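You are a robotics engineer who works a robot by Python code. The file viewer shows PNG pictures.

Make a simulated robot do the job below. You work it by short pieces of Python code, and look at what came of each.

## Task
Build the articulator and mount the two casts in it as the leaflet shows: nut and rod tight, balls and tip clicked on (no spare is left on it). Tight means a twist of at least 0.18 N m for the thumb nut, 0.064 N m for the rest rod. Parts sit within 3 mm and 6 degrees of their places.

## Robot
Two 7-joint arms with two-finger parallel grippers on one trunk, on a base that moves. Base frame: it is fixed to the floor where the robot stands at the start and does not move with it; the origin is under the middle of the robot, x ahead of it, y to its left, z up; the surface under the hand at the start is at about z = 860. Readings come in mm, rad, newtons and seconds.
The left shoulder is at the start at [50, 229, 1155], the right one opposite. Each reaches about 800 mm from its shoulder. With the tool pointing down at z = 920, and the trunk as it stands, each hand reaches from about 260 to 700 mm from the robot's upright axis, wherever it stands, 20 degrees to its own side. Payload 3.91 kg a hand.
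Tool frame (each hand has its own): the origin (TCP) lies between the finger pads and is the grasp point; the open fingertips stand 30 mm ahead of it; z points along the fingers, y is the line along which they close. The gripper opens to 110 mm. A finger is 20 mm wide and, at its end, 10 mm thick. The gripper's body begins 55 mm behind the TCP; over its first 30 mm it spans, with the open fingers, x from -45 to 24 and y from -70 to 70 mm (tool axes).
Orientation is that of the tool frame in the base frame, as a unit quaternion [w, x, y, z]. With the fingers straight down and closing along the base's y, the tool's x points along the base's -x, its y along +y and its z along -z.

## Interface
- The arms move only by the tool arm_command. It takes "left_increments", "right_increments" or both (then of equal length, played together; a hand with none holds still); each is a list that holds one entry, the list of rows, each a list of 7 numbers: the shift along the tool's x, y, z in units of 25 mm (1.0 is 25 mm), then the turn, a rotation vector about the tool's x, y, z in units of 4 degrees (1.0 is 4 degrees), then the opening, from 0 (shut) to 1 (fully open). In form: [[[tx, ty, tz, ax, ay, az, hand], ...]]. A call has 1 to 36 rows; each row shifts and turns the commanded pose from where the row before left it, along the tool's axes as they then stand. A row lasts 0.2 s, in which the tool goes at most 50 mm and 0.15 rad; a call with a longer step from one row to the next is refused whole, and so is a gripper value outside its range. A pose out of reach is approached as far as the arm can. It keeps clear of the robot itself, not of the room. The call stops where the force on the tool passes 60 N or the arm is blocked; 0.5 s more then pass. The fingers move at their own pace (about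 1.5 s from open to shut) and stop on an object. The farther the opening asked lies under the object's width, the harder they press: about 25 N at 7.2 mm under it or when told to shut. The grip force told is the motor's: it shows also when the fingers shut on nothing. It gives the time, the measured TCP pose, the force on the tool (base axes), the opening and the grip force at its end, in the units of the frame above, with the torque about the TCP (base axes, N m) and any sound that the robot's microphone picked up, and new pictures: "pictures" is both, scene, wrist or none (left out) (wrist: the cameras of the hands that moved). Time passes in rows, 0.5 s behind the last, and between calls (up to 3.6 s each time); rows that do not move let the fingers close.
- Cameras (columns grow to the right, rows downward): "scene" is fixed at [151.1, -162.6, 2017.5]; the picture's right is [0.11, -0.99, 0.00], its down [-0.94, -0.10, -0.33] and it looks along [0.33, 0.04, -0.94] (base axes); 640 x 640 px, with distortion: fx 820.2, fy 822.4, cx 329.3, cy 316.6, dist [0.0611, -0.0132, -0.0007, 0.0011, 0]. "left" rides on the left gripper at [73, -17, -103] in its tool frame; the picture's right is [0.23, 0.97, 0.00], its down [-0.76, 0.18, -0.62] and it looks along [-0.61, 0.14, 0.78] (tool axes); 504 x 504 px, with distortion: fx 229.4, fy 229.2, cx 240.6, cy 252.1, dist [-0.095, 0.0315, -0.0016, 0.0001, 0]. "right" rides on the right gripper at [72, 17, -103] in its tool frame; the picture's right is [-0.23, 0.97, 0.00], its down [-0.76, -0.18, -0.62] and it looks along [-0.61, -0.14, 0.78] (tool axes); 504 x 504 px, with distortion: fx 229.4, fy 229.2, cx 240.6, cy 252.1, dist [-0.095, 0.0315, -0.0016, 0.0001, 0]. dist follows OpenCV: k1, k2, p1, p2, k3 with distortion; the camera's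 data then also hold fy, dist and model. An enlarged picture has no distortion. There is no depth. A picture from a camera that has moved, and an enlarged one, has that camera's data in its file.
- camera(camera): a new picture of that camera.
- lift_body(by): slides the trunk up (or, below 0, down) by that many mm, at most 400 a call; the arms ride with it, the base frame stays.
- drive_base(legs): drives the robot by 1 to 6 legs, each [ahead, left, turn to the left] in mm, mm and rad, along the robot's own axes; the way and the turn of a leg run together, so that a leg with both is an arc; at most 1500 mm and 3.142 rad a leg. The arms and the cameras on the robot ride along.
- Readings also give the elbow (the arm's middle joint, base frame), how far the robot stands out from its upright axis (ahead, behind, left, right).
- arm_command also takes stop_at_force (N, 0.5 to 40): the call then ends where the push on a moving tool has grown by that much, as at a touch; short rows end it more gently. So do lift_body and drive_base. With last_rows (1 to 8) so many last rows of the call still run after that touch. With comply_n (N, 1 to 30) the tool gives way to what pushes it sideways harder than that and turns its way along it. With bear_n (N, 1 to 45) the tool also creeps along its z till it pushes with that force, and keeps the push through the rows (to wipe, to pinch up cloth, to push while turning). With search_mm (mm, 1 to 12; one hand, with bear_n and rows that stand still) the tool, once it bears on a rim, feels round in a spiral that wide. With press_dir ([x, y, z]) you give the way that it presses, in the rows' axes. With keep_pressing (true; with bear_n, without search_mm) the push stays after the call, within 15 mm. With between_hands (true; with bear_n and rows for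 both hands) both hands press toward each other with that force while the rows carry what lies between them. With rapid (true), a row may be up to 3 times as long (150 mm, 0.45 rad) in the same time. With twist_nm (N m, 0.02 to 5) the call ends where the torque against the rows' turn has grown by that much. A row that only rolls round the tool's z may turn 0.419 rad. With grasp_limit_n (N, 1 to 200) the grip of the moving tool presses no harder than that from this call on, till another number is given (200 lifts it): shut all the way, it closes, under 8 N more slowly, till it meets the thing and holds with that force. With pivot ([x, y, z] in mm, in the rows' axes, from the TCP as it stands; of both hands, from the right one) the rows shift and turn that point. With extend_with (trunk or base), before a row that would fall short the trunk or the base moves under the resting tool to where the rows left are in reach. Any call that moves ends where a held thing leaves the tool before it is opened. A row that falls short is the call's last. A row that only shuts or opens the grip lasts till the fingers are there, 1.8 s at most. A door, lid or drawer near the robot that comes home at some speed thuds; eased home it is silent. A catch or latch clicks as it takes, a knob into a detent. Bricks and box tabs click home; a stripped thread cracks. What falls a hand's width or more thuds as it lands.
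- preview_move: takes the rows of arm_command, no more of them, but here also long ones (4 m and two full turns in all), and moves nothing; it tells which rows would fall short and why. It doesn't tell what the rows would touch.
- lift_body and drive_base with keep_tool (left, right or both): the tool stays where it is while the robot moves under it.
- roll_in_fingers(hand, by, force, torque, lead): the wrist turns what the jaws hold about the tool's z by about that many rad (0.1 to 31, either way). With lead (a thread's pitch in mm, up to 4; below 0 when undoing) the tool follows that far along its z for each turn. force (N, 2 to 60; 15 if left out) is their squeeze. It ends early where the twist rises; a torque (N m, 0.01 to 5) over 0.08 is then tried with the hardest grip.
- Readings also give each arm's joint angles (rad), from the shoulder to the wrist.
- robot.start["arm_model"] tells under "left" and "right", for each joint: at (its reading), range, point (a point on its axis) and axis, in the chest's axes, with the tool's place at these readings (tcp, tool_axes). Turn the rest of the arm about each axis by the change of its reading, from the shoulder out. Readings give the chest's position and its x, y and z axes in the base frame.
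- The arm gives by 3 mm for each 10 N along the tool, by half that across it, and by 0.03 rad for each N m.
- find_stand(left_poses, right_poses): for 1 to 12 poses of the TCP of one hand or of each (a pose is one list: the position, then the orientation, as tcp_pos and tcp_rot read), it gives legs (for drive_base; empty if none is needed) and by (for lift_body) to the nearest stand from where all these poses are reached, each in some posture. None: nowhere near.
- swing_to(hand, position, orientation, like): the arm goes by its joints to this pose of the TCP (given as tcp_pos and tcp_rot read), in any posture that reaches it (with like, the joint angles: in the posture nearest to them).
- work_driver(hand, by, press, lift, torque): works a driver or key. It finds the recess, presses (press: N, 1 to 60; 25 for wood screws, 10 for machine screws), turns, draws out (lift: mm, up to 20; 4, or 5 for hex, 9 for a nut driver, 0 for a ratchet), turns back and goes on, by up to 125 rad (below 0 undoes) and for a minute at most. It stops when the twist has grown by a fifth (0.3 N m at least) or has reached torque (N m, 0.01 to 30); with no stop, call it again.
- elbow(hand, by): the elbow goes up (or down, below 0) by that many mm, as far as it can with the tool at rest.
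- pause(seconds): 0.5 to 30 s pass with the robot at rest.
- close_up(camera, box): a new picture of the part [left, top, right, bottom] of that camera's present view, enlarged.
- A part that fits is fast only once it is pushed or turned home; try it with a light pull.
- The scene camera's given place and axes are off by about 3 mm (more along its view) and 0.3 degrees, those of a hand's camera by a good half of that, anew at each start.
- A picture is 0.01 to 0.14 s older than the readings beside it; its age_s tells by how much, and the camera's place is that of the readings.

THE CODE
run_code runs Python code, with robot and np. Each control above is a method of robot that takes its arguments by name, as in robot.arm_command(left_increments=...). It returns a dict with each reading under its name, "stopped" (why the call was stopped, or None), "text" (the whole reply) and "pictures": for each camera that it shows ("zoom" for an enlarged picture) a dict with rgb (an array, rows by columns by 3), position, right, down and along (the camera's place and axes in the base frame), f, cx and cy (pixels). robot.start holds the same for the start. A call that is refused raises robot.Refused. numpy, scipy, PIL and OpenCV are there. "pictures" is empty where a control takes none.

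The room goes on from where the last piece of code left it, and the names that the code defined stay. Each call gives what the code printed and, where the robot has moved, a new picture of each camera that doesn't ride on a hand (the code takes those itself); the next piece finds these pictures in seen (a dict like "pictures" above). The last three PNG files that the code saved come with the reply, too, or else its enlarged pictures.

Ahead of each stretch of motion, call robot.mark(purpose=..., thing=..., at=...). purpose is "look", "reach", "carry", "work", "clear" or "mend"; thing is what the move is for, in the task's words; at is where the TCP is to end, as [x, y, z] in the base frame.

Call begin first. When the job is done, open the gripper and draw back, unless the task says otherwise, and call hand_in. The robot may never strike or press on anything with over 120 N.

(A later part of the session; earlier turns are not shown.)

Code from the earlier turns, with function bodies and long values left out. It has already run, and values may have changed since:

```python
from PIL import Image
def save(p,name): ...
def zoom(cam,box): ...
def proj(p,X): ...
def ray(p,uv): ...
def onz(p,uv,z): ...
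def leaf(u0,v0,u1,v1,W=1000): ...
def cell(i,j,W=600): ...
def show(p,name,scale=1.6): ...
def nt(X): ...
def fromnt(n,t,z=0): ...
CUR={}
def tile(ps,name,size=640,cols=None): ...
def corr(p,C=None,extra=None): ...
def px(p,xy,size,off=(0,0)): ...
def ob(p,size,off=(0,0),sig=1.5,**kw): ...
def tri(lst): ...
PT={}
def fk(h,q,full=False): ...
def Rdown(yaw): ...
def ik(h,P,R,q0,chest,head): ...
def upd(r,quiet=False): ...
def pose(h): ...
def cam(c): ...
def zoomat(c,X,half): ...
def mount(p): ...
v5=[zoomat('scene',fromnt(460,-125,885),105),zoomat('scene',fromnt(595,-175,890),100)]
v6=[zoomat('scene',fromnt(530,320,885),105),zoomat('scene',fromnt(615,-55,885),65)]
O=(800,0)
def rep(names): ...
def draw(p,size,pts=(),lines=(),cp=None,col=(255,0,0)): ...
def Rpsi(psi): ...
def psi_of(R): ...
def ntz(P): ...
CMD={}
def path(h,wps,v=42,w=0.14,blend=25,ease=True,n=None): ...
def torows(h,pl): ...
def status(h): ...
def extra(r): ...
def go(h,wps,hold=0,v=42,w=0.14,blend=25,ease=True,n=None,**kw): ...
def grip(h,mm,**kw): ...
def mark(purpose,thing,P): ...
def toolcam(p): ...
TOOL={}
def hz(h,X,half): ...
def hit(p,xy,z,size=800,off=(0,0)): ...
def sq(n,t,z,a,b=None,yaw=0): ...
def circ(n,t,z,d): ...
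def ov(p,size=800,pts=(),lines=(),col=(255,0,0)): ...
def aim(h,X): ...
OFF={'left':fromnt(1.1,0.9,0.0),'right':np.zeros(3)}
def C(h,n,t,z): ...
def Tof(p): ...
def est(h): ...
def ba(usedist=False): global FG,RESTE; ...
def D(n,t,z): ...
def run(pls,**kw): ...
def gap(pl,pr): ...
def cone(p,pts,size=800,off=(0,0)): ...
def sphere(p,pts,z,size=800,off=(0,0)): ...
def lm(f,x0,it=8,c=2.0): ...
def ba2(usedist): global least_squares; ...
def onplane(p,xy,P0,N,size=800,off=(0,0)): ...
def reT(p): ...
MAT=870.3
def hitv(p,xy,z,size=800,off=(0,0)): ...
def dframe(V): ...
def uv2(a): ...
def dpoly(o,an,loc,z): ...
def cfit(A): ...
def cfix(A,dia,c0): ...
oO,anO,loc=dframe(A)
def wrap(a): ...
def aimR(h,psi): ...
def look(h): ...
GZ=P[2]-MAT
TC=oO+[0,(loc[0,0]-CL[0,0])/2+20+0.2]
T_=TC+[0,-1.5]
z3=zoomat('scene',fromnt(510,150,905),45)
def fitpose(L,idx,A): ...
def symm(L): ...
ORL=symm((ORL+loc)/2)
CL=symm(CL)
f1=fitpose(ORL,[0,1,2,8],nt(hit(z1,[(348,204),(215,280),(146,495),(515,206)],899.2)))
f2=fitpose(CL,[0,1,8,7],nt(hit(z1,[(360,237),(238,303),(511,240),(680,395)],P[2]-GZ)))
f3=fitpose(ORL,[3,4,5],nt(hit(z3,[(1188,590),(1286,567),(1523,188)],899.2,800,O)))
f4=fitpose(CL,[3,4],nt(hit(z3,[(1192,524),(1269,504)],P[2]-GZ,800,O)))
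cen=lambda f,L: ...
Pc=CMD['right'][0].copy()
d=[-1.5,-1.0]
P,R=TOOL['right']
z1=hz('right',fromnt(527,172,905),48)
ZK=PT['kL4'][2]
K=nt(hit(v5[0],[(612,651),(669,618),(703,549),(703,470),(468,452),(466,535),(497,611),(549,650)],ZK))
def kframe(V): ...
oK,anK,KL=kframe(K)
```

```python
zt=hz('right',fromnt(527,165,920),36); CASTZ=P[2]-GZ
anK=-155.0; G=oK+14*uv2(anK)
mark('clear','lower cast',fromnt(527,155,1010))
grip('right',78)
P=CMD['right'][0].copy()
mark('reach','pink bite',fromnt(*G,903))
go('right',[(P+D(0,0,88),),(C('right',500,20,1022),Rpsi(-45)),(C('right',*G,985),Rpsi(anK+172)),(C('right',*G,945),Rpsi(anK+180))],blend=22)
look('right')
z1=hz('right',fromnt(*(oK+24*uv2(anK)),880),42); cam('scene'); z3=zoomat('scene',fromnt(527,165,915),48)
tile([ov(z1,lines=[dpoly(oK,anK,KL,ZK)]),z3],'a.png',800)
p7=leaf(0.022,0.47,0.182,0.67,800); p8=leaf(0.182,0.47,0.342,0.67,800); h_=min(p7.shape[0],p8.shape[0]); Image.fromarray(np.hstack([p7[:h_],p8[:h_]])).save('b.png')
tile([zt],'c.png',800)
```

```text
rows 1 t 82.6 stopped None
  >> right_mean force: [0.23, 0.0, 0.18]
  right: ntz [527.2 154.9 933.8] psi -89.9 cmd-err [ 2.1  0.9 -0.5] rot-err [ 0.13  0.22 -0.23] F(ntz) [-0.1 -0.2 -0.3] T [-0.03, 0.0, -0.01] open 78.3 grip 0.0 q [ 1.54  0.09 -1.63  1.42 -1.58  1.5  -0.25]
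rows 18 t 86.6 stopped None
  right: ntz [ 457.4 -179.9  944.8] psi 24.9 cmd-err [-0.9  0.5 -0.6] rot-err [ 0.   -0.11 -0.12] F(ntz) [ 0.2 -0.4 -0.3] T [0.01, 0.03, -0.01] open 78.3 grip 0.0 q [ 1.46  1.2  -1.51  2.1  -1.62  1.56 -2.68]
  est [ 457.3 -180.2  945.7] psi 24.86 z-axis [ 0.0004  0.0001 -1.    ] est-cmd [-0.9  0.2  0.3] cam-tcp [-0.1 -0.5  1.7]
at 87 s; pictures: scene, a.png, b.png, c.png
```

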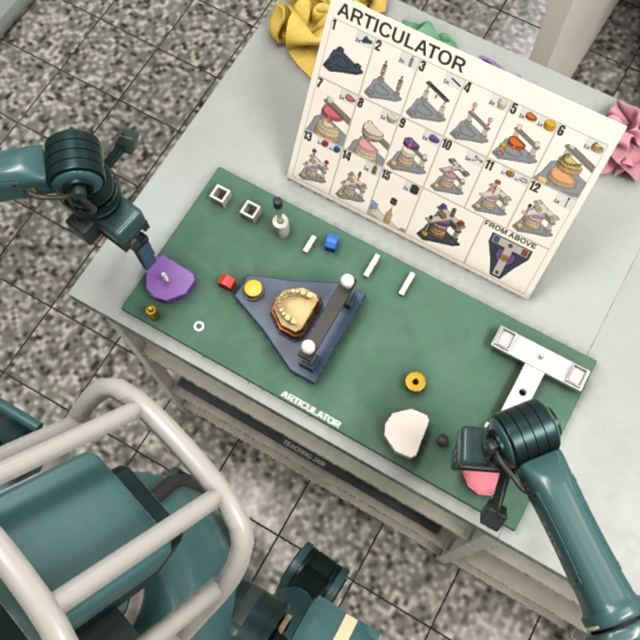

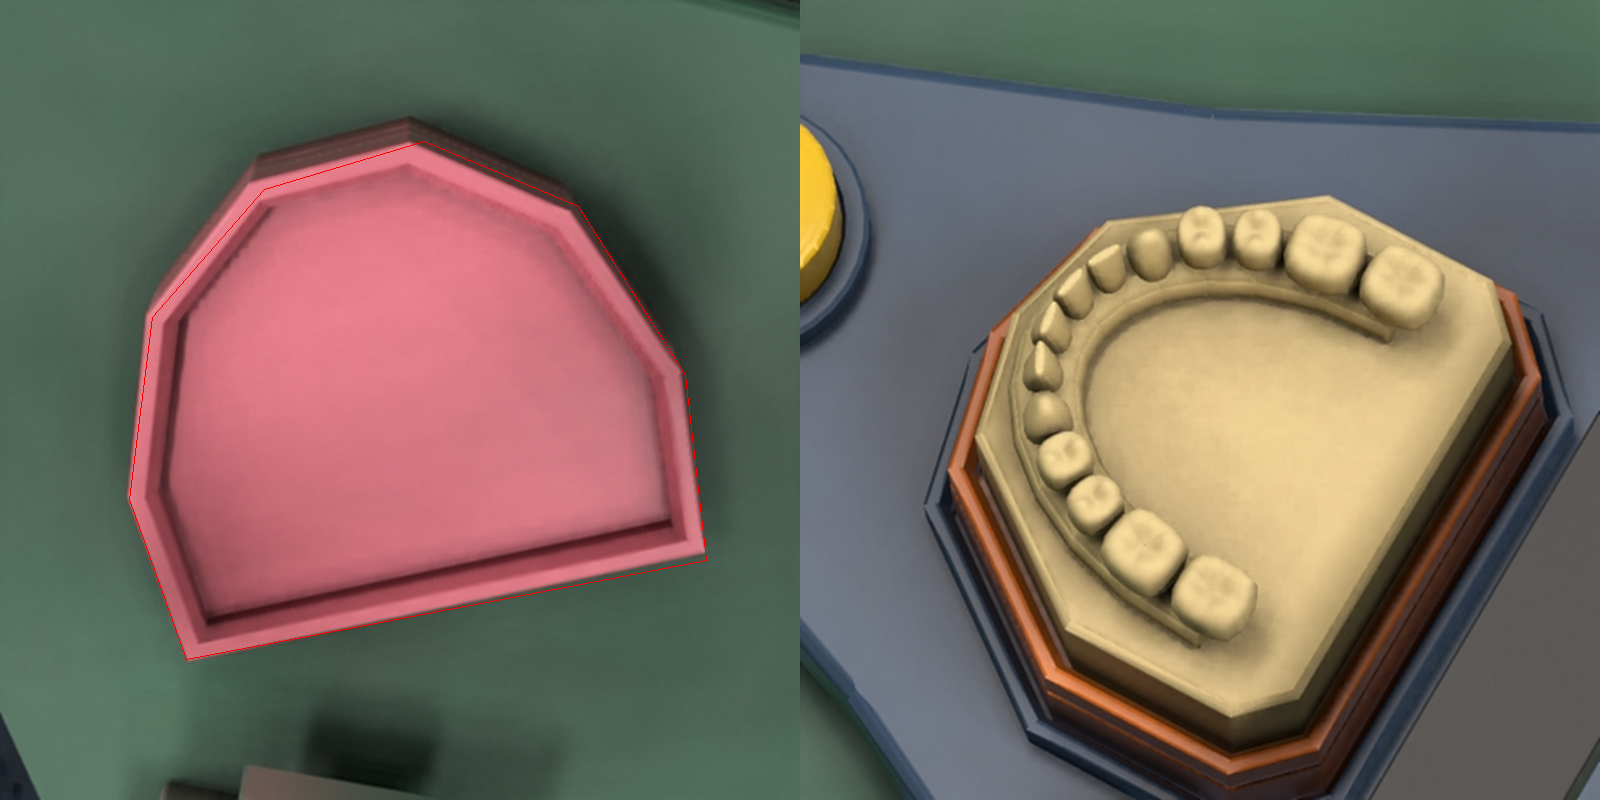

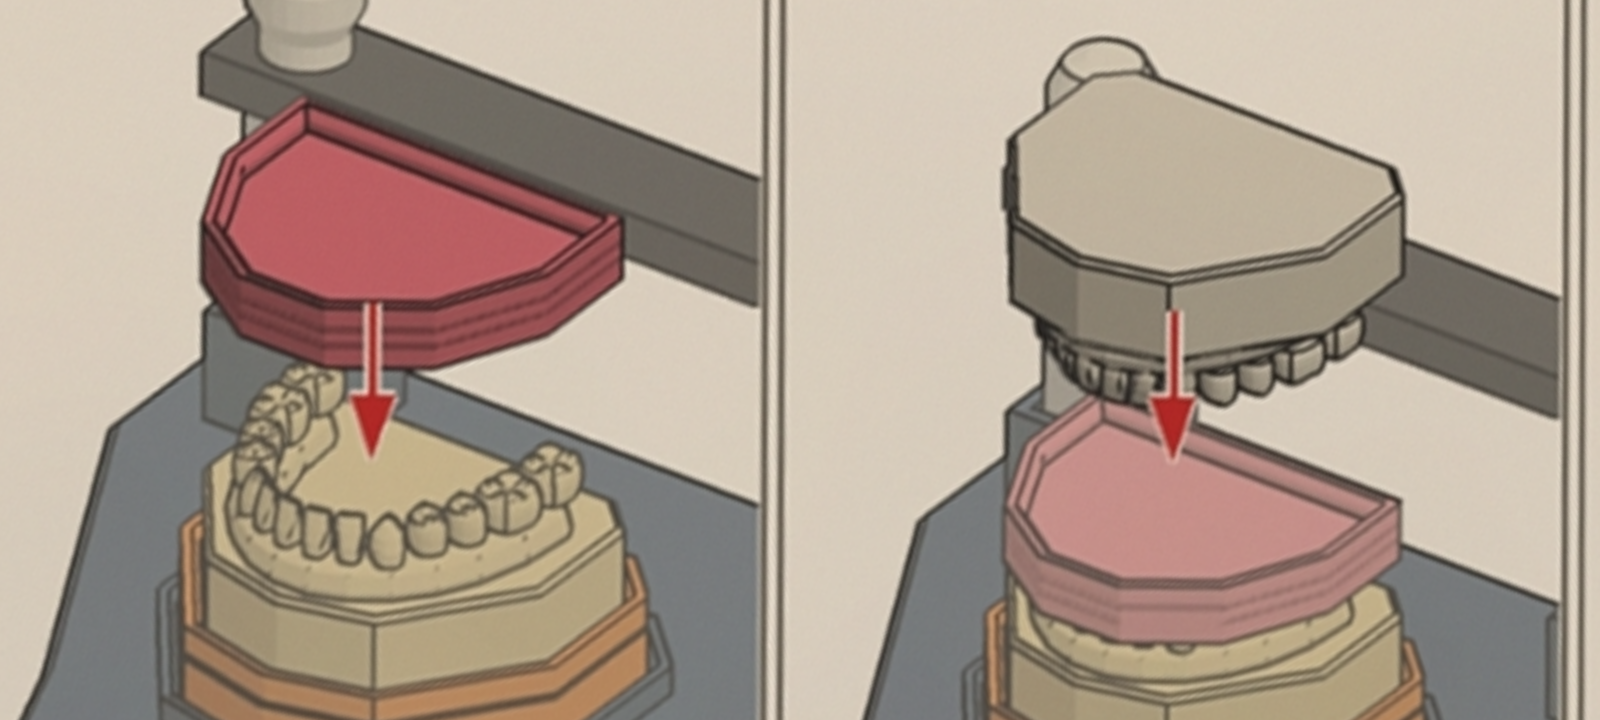

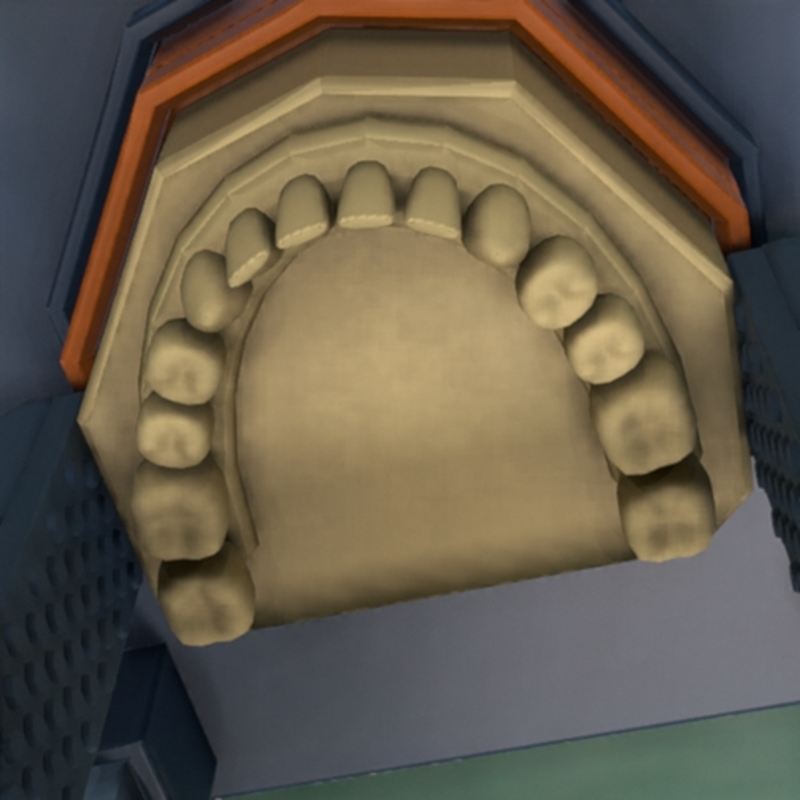

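```python
K=nt(hit(z1,[(248,182),(146,315),(128,496),(187,660),(706,551),(684,376),(573,209),(414,141)],ZK)); oK,anK,KL=kframe(K); print(oK.round(1),round(anK,1),KL.round(1).ravel())
loc2=lambda A,o,an:((np.array(A)-o)@np.array([uv2(an),uv2(an+90)]).T)
print('inner',loc2(nt(hit(z1,[(208,620),(671,523),(172,482),(189,314),(272,210)],ZK-4)),oK,anK).round(1).ravel())
KL=(KL+KL[::-1]*[1,-1])/2
A=nt(hit(z3,[(1012,318),(975,436),(1068,629),(1229,716),(1299,697),(1509,343),(1494,283),(1329,196),(1109,222)],911.0,800,O)); oC,anC,l_=dframe(A); print(oC.round(1),round(anC,1),l_.round(1).ravel())
print('teeth scene',loc2(nt(hit(z3,[(1253,612),(1443,298),(1200,630),(1424,254),(1039,312),(1060,284),(1025,425),(1145,229)],921.5,800,O)),oC,anC).round(1).ravel())
f=fitpose(CL,[0,1,2,8,7],nt(hit(zt,[(321,77),(158,173),(78,420),(514,81),(731,283)],CASTZ+15.4))); print(f)
print('teeth hand',loc2(nt(hit(zt,[(200,646),(675,561),(160,605),(714,515),(366,214),(303,234),(435,221)],CASTZ+26.5)),f[0],f[1]).round(1).ravel())
G=aim('right',fromnt(*(oK+14*uv2(anK)),0)); G[2]=MAT+3+30-OFF['right'][2]
go('right',[(G,aimR('right',anK+180),76)],v=18)
grip('right',0)
look('right'); P,R=TOOL['right']; GZ=P[2]-MAT; print(GZ)
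z1=hz('right',P+R@[8,0,24],45)
tile([ov(z1,lines=[dpoly(nt(P)+14*uv2(psi_of(R)),psi_of(R)+180,KL,ZK)])],'a.png',700)
```

```text
[ 471.3 -174.2] -155.2 [ 49.2   8.3  39.3  22.2  21.   30.7  -0.1  30.8   0.1 -30.7  20.6 -30.8  39.6 -22.2  49.2  -8.3]
inner [  2.4  27.8   2.4 -27.5  19.9  26.4  37.2  18.8  45.2   7.3]
[526.9 136.6] 90.2 [ 54.6   0.6  50.8  15.9  28.5  31.7   6.   31.9  -0.1  25.7   0.1 -26.    5.6 -31.9  28.8 -32.   50.6 -16. ]
teeth scene [  7.9  21.9   7.8 -23.8  12.2  27.   12.6 -27.7  49.5   1.4  49.1  -3.   43.6  14.7  43.7 -14.1]
(array([526.89113016, 136.48234586]), np.float64(90.3007975895361), array([-0.2, -0.3,  0.1,  0.4, -0. , -0.1, -0. , -0.2,  0.1,  0.1]))
teeth hand [  7.4  25.4   7.1 -22.7  13.3  27.6  11.5 -26.9  47.1  -2.4  46.7   3.1  45.3  -7.7]
rows 4 t 87.8 stopped None
  right: ntz [ 459.3 -179.3  903.1] psi 24.9 cmd-err [-0.2  1.  -0.6] rot-err [ 0.   -0.11 -0.11] F(ntz) [ 0.1 -0.3  0.4] T [0.03, -0.03, -0.01] open 75.6 grip 0.0 q [ 1.38  1.18 -1.55  2.07 -1.71  1.46 -2.69]
rows 1 t 88.9 stopped None
  >> right_mean force: [0.12, -0.04, 0.13]
  right: ntz [ 459.4 -179.1  902.9] psi 24.9 cmd-err [-0.1  1.3 -0.8] rot-err [ 0.   -0.11 -0.11] F(ntz) [-0.5 -0.6  0.2] T [0.02, 0.0, -0.05] open 60.8 grip 24.8 q [ 1.38  1.18 -1.55  2.07 -1.71  1.46 -2.69]
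  est [ 459.7 -179.6  903.2] psi 24.83 z-axis [ 0.0009  0.0015 -1.    ] est-cmd [ 0.2  0.8 -0.5] cam-tcp [ 0.6 -1.   0.6]
32.89244844771258
at 89 s; pictures: scene, a.png
```

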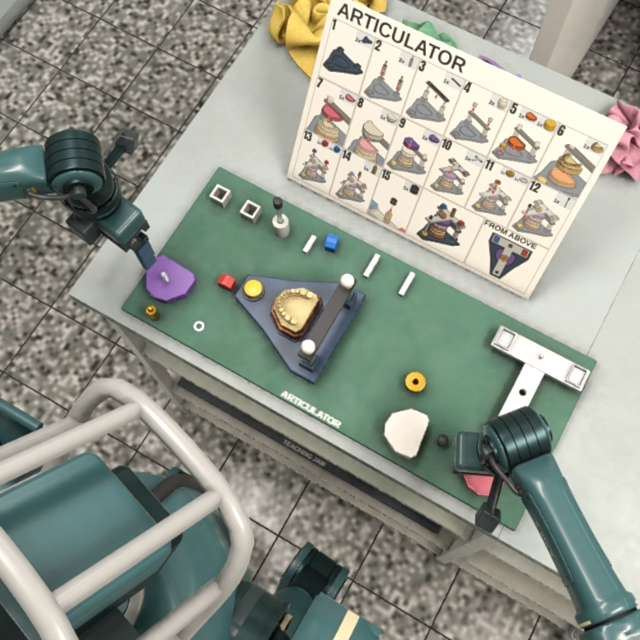

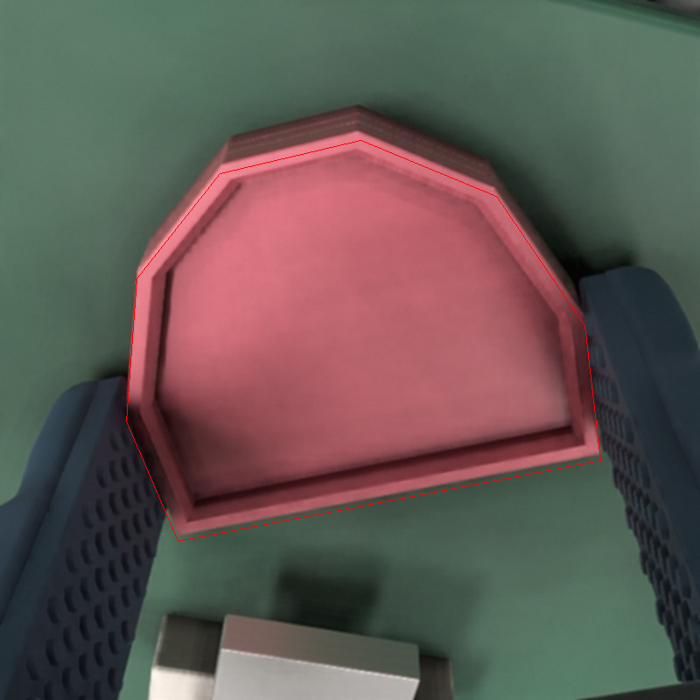

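```python
P=CMD['right'][0].copy(); T_=oC+[0,3.8+12.9]
OFF['right']=D(1.2,1.1,-0.4)
mark('carry','pink bite',fromnt(*T_,952))
go('right',[(P+D(0,0,45),None,0),(C('right',495,0,1020),Rpsi(-40)),(C('right',*T_,1020),Rpsi(-82)),(C('right',*T_,962),Rpsi(anC-180+0.2))],blend=24)
look('right'); P,R=TOOL['right']
z1=hz('right',fromnt(527,170,925),44); cam('scene'); z3=zoomat('scene',fromnt(510,150,920),45)
tile([ov(z1,lines=[dpoly(oC,anC,CL,911),dpoly(nt(P)+12.9*uv2(psi_of(R)),psi_of(R)+180,KL,P[2]-GZ+10.7)]),z3],'a.png',800)
```

```text
rows 18 t 92.9 stopped None
  right: ntz [526.6 153.6 959.8] psi -89.7 cmd-err [ 0.9  1.5 -2.6] rot-err [ 0.25  0.03 -0.08] F(ntz) [ 0.2 -0.1 -0.7] T [-0.01, -0.02, 0.0] open 60.8 grip 24.7 q [ 1.56  0.1  -1.57  1.43 -1.58  1.57 -0.26]
  est [526.9 154.1 960.1] psi -89.63 z-axis [-0.0024  0.0019 -1.    ] est-cmd [ 1.2  1.9 -2.3] cam-tcp [0.6 0.9 0.6]
at 93 s; pictures: scene, a.png
```

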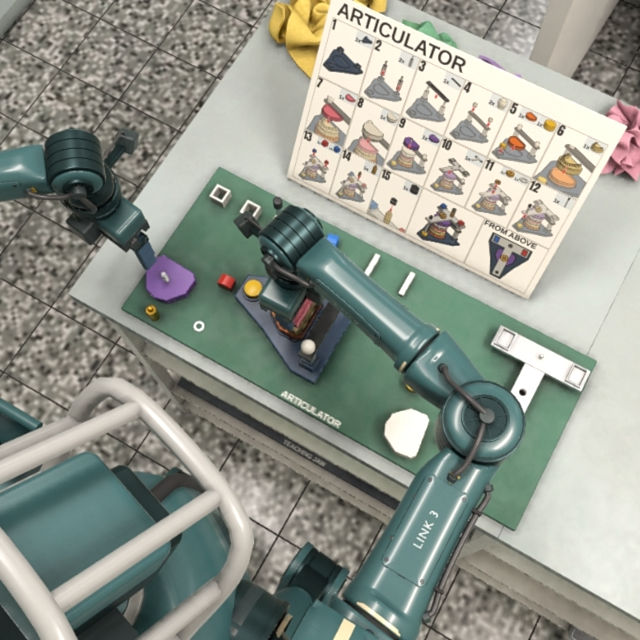

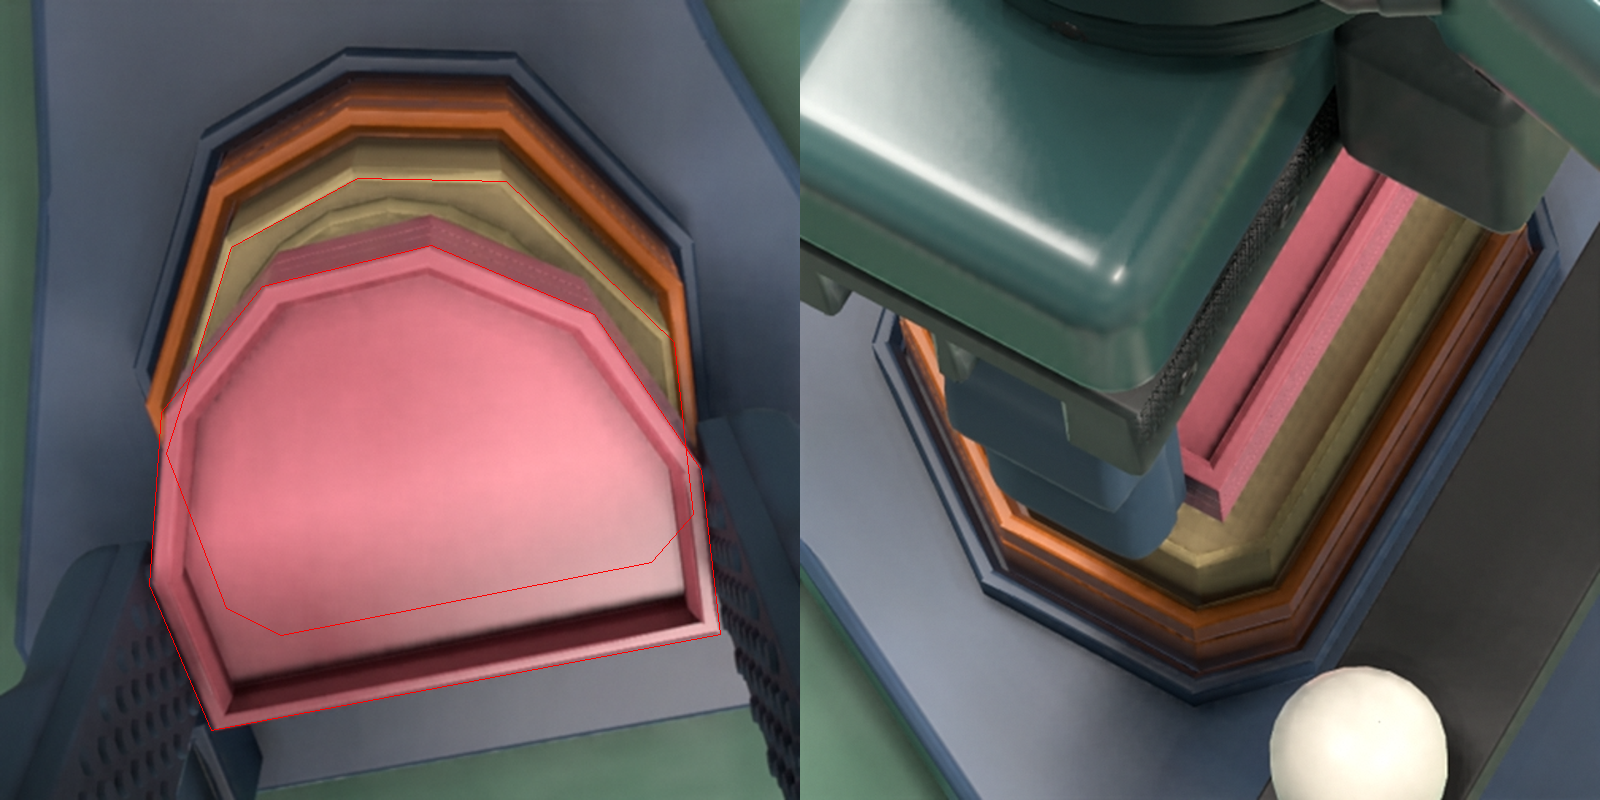

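```python
f=fitpose(CL,[0,1,8,7],nt(hit(z1,[(356,168),(228,240),(505,171),(672,328)],911.0))); print(f)
ob_=nt(P+R@[-12.9,0,GZ]); d1=f[0]+3.8*uv2(f[1])-ob_; print(d1)
c4=nt(hit(z3,[(1270,552),(1198,568)],911,800,O)); k4=nt(hit(z3,(1224,521),P[2]-GZ,800,O)); k4t=nt(hit(z3,(1220,490),P[2]-GZ+10.7,800,O)); print(c4,k4,k4t)
d2=(c4[0]+[-4.8,3.8]+c4[1]+[1.3,-2.1])/2-(k4+k4t)/2; print(d2)
d=(2*d1+d2)/3; print(d)
if np.linalg.norm(d1-d2)<1.5:
    Pc=CMD['right'][0].copy()
    r=go('right',[(Pc+D(d[0],d[1],-2),),(Pc+D(d[0],d[1],-13),)],v=3,blend=1,stop_at_force=5)
    look('right'); P,R=TOOL['right']; print('bite bottom z',P[2]-GZ)
    z1=hz('right',fromnt(527,170,925),44); cam('scene'); z3=zoomat('scene',fromnt(510,150,920),45); tile([z1,z3],'a.png',640)
```

```text
(array([527.38515724, 137.68569532]), np.float64(90.85260988539396), array([-0.2,  0. ,  0.1,  0. , -0.1,  0.2,  0.3, -0.3]))
[0.40544197 0.25738061]
[[500.57584736 135.78624065]
 [494.92348498 141.95418138]] [496.89845662 138.82977801] [496.95964484 138.81179873]
[-0.92938455  0.89942265]
[-0.03950021  0.47139462]
rows 6 t 94.4 stopped stopped in row 5 (right hand): the force on the tool changed by as much as was asked; the commanded pose now lies on the row's line, as far along as the tool got
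  right: ntz [527.3 153.5 955.7] psi -89.5 cmd-err [ 1.7  0.9 -0.4] rot-err [0.1  0.06 0.08] F(ntz) [0.4 0.6 0.4] T [-0.02, -0.04, 0.03] open 60.8 grip 24.7 q [ 1.55  0.1  -1.58  1.43 -1.59  1.56 -0.26]
  est [527.2 154.  956.1] psi -89.55 z-axis [-0.0016  0.0011 -1.    ] est-cmd [1.5 1.3 0. ] cam-tcp [-0.3  0.9  0.8]
bite bottom z 923.2323464035575
at 94 s; pictures: scene, a.png
```

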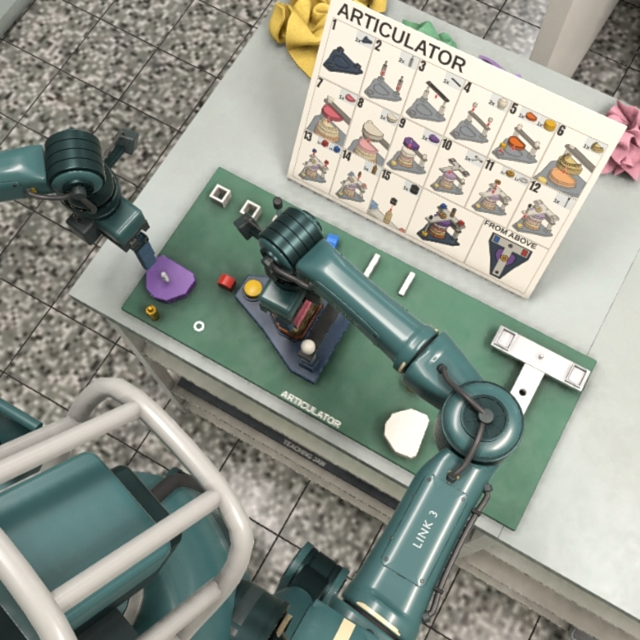

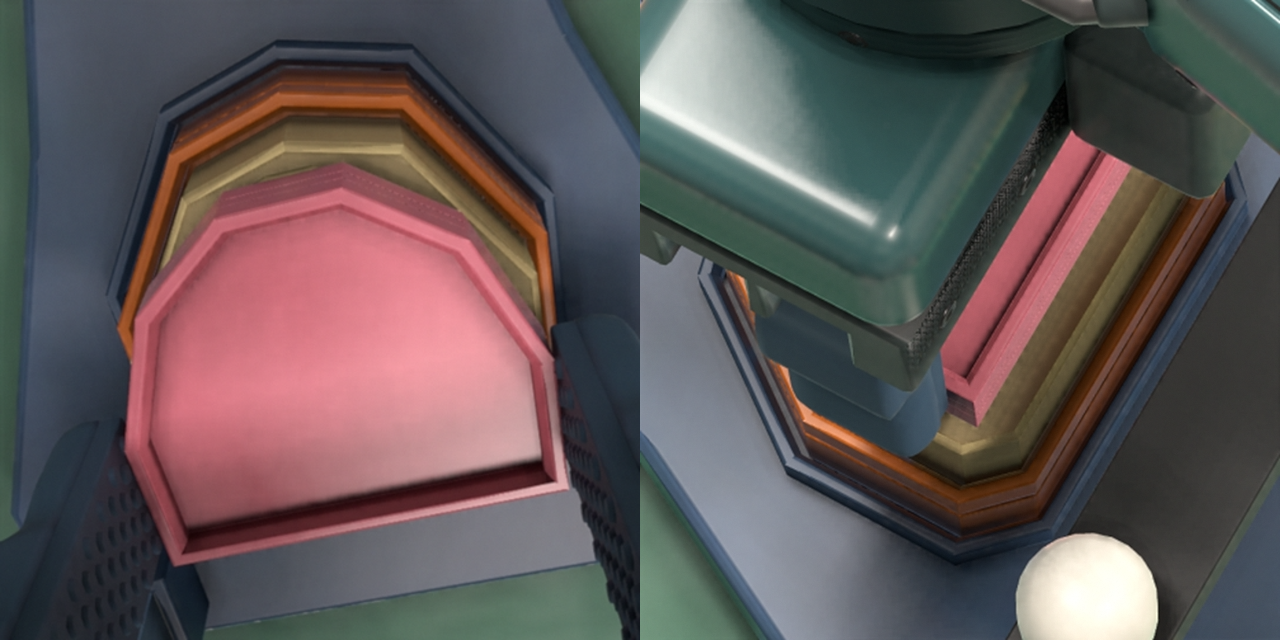

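```python
look('left'); print(proj(toolcam({**CUR['left'],'T':TOOL['left']}),fromnt(527,185,920)))
z1=hz('right',fromnt(527,185,922),30); z3=zoomat('scene',fromnt(499,142,918),20); z5=hz('left',fromnt(527,180,920),50)
tile([z1,z3],'a.png',800); tile([z5,CUR['left']],'b.png',600)
```

```text
est [ 473.1  404.6 1000.4] psi 171.82 z-axis [ 0.0016  0.     -1.    ] est-cmd [ 0.7 -0.   1.4] cam-tcp [ 3.  -1.4  0.3]
[[532.27650722 143.32055306]]
at 94 s; pictures: a.png, b.png
```

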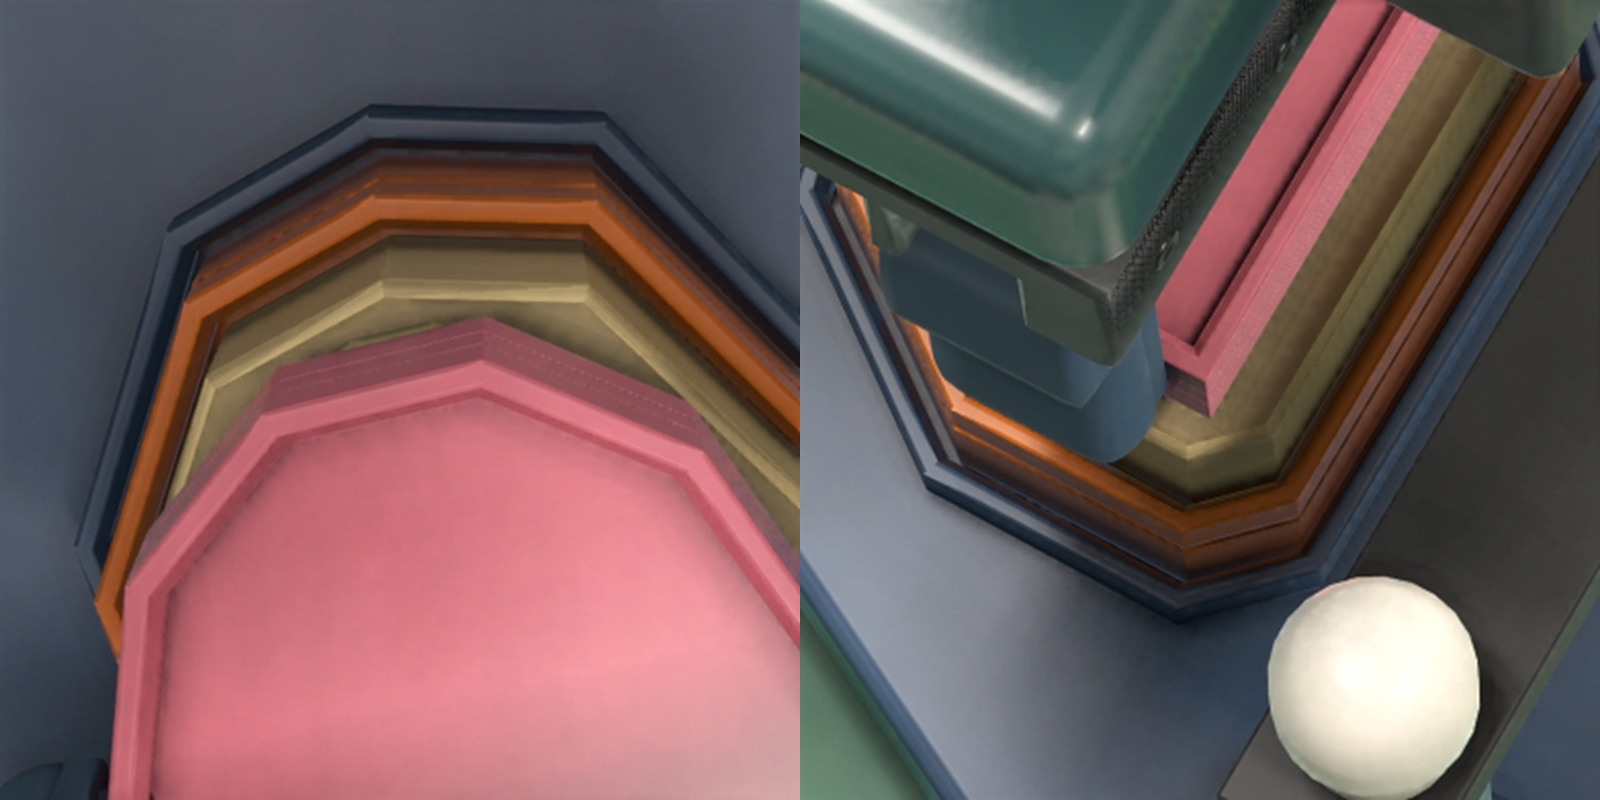

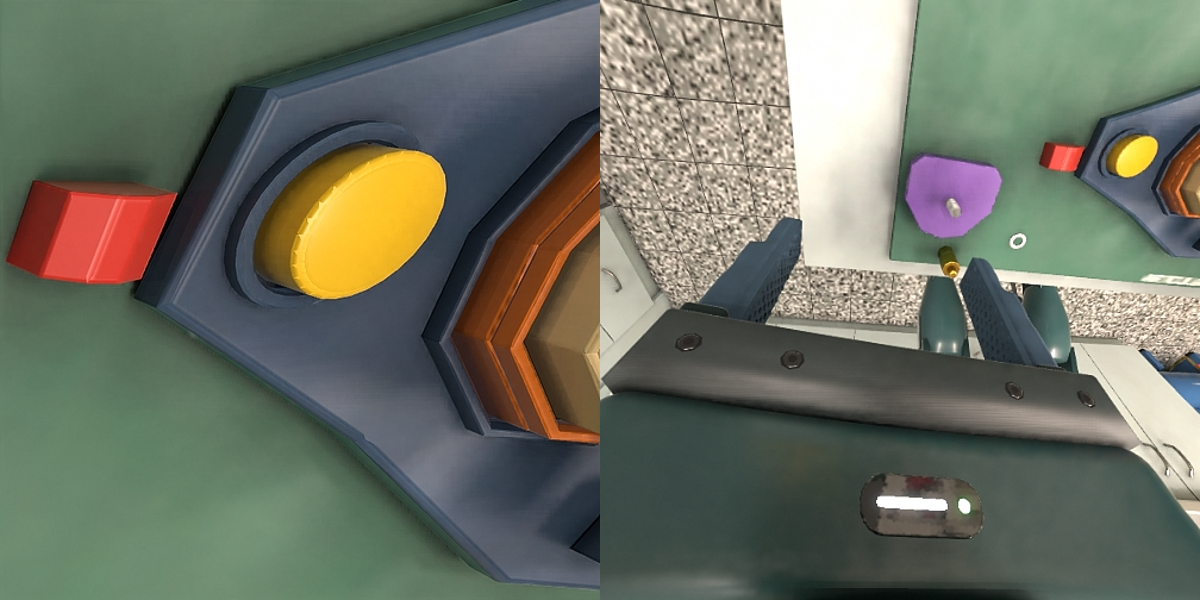

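```python
ZCT=910.5
f=fitpose(CL,[0,8,1],nt(hit(z1,[(384,278),(585,283),(204,378)],ZCT))); print(f)
c4=nt(hit(z3,[(1277,437),(1188,459)],ZCT,800,O)); oc=(c4[0]-[-25.9,0]+c4[1]-[-32,5.9])/2; print(oc)
for zb in(919,921,923,925):
    k=nt(hit(z1,[(277,369),(486,316),(695,402)],zb)); kt=nt(hit(z1,[(264,414),(485,361),(704,449)],zb+11))
    fk_=fitpose(KL,[0,7,6],k); ft=fitpose(KL,[0,7,6],kt)
    dh=(k.mean(0)-[0,0])-(f[0]+CL[[0,8,1]].mean(0)@np.array([uv2(f[1]),uv2(f[1]+90)]))-(KL[[0,7,6]].mean(0)-CL[[0,8,1]].mean(0))@np.array([uv2(90.3),uv2(180.3)])
    ks=nt(hit(z3,(1211,418),zb,800,O))-[-30.7,0]
    print(zb,'hand',dh.round(1),'scene',(ks-oc).round(1),'top-bottom',(kt-k).mean(0).round(1),'scale',(np.linalg.norm(k[0]-k[2])/np.linalg.norm(KL[0]-KL[6])).round(3))
```

```text
(array([527.25478109, 136.38689722]), np.float64(90.56985321609466), array([-0.3, -0.1,  0. ,  0. ,  0.3,  0.1]))
[527.30556418 135.50035124]
919 hand [0.  3.4] scene [1.1 4.5] top-bottom [-0.1  0. ] scale 1.024
921 hand [0.2 4. ] scene [0.6 4.1] top-bottom [-0.   0.1] scale 1.009
923 hand [0.3 4.6] scene [0.  3.7] top-bottom [-0.   0.1] scale 0.994
925 hand [0.5 5.1] scene [-0.5  3.2] top-bottom [-0.   0.2] scale 0.979
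at 94 s; pictures: none, as the robot has not moved
```

```python
ZUC=PT['cL4'][2]
A=nt(hit(v5[0],[(61,273),(53,338),(109,423),(193,459),(221,446),(293,261),(280,230),(198,198),(98,222)],ZUC)); o,an,l_=dframe(A); print(ZUC,o.round(1),round(an,1),l_.round(1).ravel())
G=o+20*uv2(an)
mark('clear','pink bite',fromnt(527,154,1010))
grip('right',78)
P=CMD['right'][0].copy()
mark('reach','upper cast',fromnt(*G,914))
go('right',[(P+D(0,0,68),),(C('right',*G,1022),Rpsi(an-180),80),(C('right',*G,955),)],blend=22)
look('right')
z1=hz('right',fromnt(*(o+28*uv2(an)),897),46); cam('scene'); z3=zoomat('scene',fromnt(527,165,922),48)
tile([ov(z1,lines=[dpoly(o,an,CL,ZUC)]),ov(z3,lines=[dpoly(oC+[0,3.8],anC,KL,932.5),dpoly(oC,anC,CL,911)])],'a.png',800)
```

```text
898.1577348976605 [451.4 -86.1] 96.8 [ 54.9   0.   50.6  16.9  29.1  32.    5.6  32.4   0.2  26.5  -0.2 -26.2   5.9 -32.7  28.8 -32.5  50.9 -16.4]
rows 1 t 95.2 stopped None
  >> right_mean force: [-0.05, 0.1, 0.39]
  right: ntz [527.9 154.2 955.5] psi -89.5 cmd-err [ 2.3  1.5 -0.6] rot-err [0.1  0.06 0.08] F(ntz) [ 0.3 -0.5  0.8] T [0.04, 0.01, 0.0] open 77.3 grip 0.1 q [ 1.55  0.1  -1.58  1.43 -1.59  1.56 -0.26]
rows 10 t 97.6 stopped None
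  right: ntz [447.4 -67.4 955.9] psi -83.5 cmd-err [-0.5 -0.1  0.5] rot-err [ 0.16 -0.02 -0.32] F(ntz) [-0.1  0.4 -1.2] T [-0.05, 0.05, 0.03] open 79.4 grip 0.0 q [ 1.49  0.88 -1.51  2.14 -1.62  1.59 -0.43]
  est [447.3 -66.7 956.1] psi -83.57 z-axis [-0.0003  0.002  -1.    ] est-cmd [-0.6  0.6  0.7] cam-tcp [-0.2  1.3  0.4]
at 98 s; pictures: scene, a.png
```

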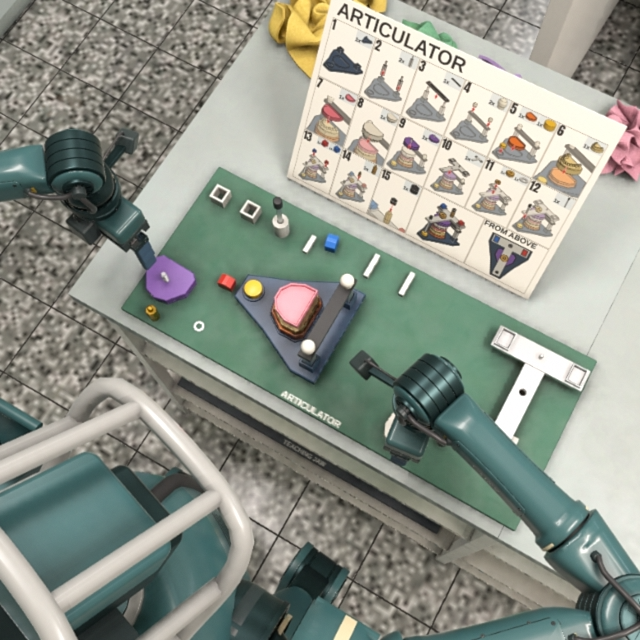

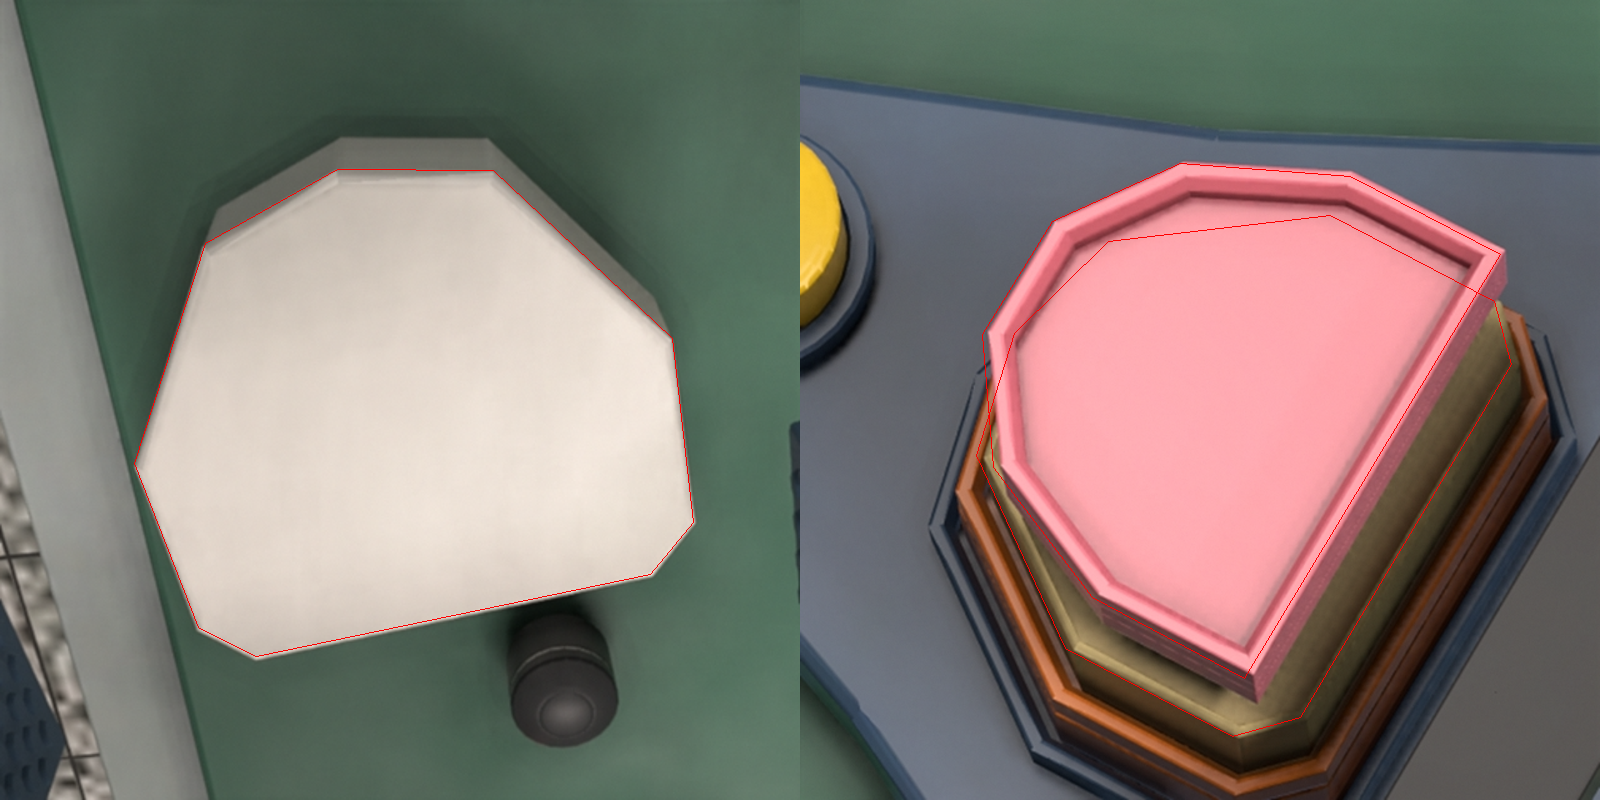

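```python
fK=fitpose(KL,list(range(8)),nt(hit(z3,[(987,333),(999,468),(1097,598),(1254,675),(1506,249),(1353,171),(1181,163),(1056,221)],932.5,800,O))); print(fK)
f=fitpose(CL,list(range(9)),nt(hit(z1,[(336,171),(204,246),(135,467),(196,630),(257,660),(652,577),(694,523),(673,339),(495,173)],ZUC))); print(f)
G=aim('right',fromnt(*(f[0]+20*uv2(f[1])),0)); G[2]=914.4
go('right',[(G,aimR('right',f[1]-180),78)],v=18)
grip('right',0)
look('right'); P,R=TOOL['right']; GZ=P[2]-MAT; print(GZ)
z0=hz('right',P+R@[8,0,16],48); im0=ov(z0,lines=[dpoly(nt(P)+20*uv2(psi_of(R)),psi_of(R)+180,CL,ZUC)])
P=CMD['right'][0].copy(); T_=fK[0]+[0,-3.8+20]
OFF['right']=D(1.5,1.3,-0.8)
mark('carry','upper cast',fromnt(*T_,972))
go('right',[(P+D(0,0,80),None,0),(C('right',470,0,1032),),(C('right',*T_,1032),Rpsi(fK[1]-180)),(C('right',*T_,983),)],blend=24)
look('right'); P,R=TOOL['right']
z1=hz('right',fromnt(527,172,945),46); cam('scene'); z3=zoomat('scene',fromnt(510,150,940),45)
tile([ov(z1,lines=[dpoly(fK[0],fK[1],KL,932.5),dpoly(oC,anC,CL,911),dpoly(nt(P)+20*uv2(psi_of(R)),psi_of(R)+180,CL,P[2]-GZ+ZUC-MAT)]),z3],'a.png',800)
```

```text
(array([527.67075967, 140.03120803]), np.float64(90.85640164480928), array([-0.2, -0. ,  0.1,  0. ,  0.3, -0.2, -0.2,  0.1, -0.1,  0.2, -0.2, -0.1,  0.2, -0.1,  0. ,  0.1]))
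(array([451.43614631, -86.35659252]), np.float64(96.97292368815526), array([ 0.1, -0.1,  0.1, -0.1,  0. ,  0.1,  0.3, -0.1,  0.1,  0.2, -0.2,  0.2, -0. , -0.1, -0.1, -0.2, -0.2,  0. ]))
rows 4 t 98.9 stopped None
  right: ntz [449.7 -65.3 912.9] psi -82.7 cmd-err [ 0.2  1.8 -1.5] rot-err [ 0.16 -0.02 -0.05] F(ntz) [ 0.2  0.6 -1. ] T [-0.02, -0.02, -0.01] open 77.8 grip 0.0 q [ 1.43  0.86 -1.59  2.11 -1.71  1.51 -0.45]
rows 1 t 99.9 stopped None
  >> right_mean force: [-0.16, -0.17, 0.13]
  right: ntz [449.7 -65.3 912.8] psi -82.7 cmd-err [ 0.2  1.8 -1.6] rot-err [ 0.16 -0.02 -0.05] F(ntz) [ 0.1 -0.1 -0.7] T [-0.02, 0.0, -0.05] open 63.5 grip 25.0 q [ 1.43  0.86 -1.59  2.11 -1.71  1.51 -0.45]
  est [450.5 -65.6 913.9] psi -82.73 z-axis [-0.0014  0.0012 -1.    ] est-cmd [ 0.9  1.5 -0.5] cam-tcp [ 1.5 -0.6  2.1]
43.56098337249625
rows 11 t 102.5 stopped None
  right: ntz [527.6 155.8 982. ] psi -89.1 cmd-err [ 1.5  0.9 -1.8] rot-err [ 0.13 -0.19  0.06] F(ntz) [-0.1 -0.1 -1.1] T [-0.02, 0.01, -0.02] open 63.5 grip 24.6 q [ 1.6   0.1  -1.54  1.43 -1.54  1.6  -0.26]
  est [528.  155.7 982.4] psi -89.07 z-axis [ 0.0024  0.0024 -1.    ] est-cmd [ 1.8  0.8 -1.4] cam-tcp [ 0.7 -0.2  0.8]
at 103 s; pictures: scene, a.png
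```

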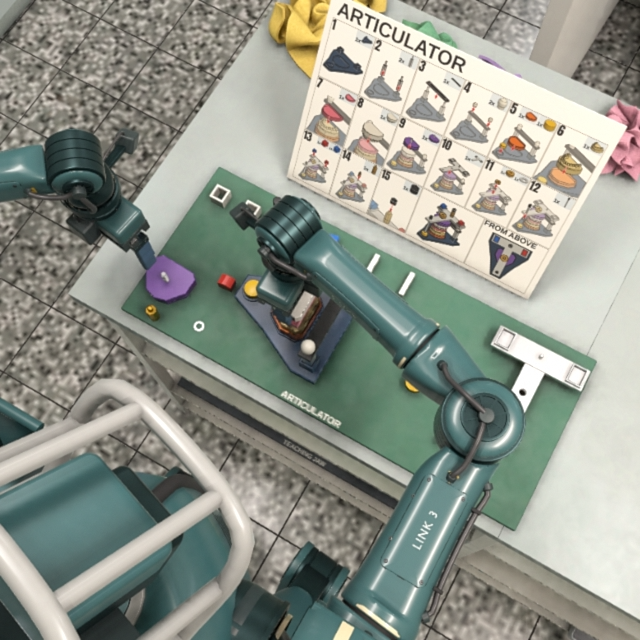

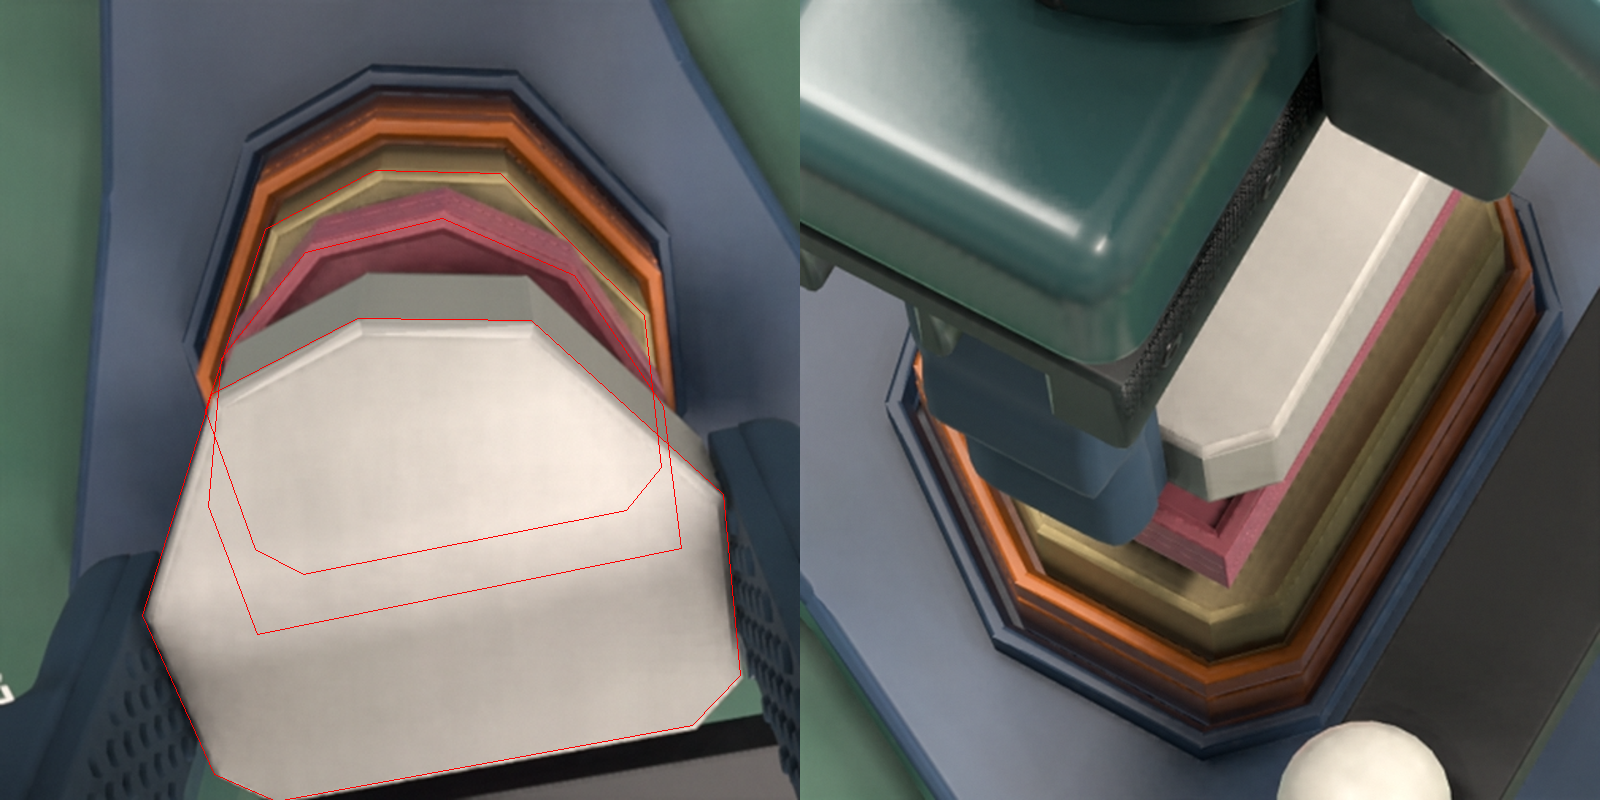

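```python
Pc=CMD['right'][0].copy(); d=[-0.7,0.9]
r=go('right',[(Pc+D(d[0],d[1],-2.5),Rpsi(-89.4)),(Pc+D(d[0],d[1],-15),)],v=3,blend=1,stop_at_force=5)
look('right'); P,R=TOOL['right']; print('teeth bottom z',P[2]-GZ)
z1=hz('right',fromnt(527,172,945),46); cam('scene'); z3=zoomat('scene',fromnt(510,150,940),45); tile([z1,z3],'a.png',640)
ZU=PT['uF'][2]
A=nt(hit(v6[0],[(114,602),(181,617),(283,582),(345,502),(333,461),(163,361),(122,371),(63,447),(63,552)],ZU)); oU,anU,l_=dframe(A); print(ZU,oU.round(1),round(anU,1),l_.round(1).ravel()); rep(['stud','rodtop','washer','T_mp','Tch','Tstud','Tfh','Tf_m','Tf_p','Pp_pp','Pp_mm','Pm_pm','Pm_mp','nut','tip','pintop'])
```

```text
rows 7 t 104.4 stopped stopped in row 7 (right hand): the force on the tool changed by as much as was asked; the commanded pose now lies on the row's line, as far along as the tool got
  right: ntz [526.  156.8 972.9] psi -89.5 cmd-err [ 0.5  1.  -0.8] rot-err [-0.06  0.1  -0.1 ] F(ntz) [0.4 0.1 0.5] T [0.03, 0.02, -0.01] open 63.5 grip 25.2 q [ 1.59  0.09 -1.56  1.43 -1.56  1.59 -0.25]
  est [525.6 157.1 973.3] psi -89.57 z-axis [ 0.0003 -0.0004 -1.    ] est-cmd [ 0.2  1.2 -0.4] cam-tcp [-0.7  0.4  0.7]
teeth bottom z 929.702013117115
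885.5722801504813 [508.1 353.9] 177.9 [ 62.2   0.9  56.5  18.2  34.8  35.2   8.   36.3   0.1  27.   -0.1 -27.7   7.9 -35.3  33.7 -35.9  57.8 -18.6]
stud [477.  354.4] 912.3 | rodtop [423.1 342.3] 914.3 | washer [443.2 279.3] 870.5 | T_mp [ 621.6 -108.9] 890.7 | Tch [ 579.8 -178.5] 890.9 | Tstud [ 637.9 -178.9] 900.1 | Tfh [ 509.6 -178.3] 890.8 | Tf_m [ 495.4 -192.9] 891.6 | Tf_p [ 495.6 -163.4] 891.4 | Pp_pp [ 651.9 -112.8] 898.4 | Pp_mm [ 625.3 -134.6] 894.6 | Pm_pm [ 651.7 -245.2] 896.9 | Pm_mp [ 622.7 -222.2] 898.1 | nut [521.6 -39.9] 884.5 | tip [ 466.5 -111.5] 883.8 | pintop [639.8 252.8] 963.6 |
at 104 s; pictures: scene, a.png
```

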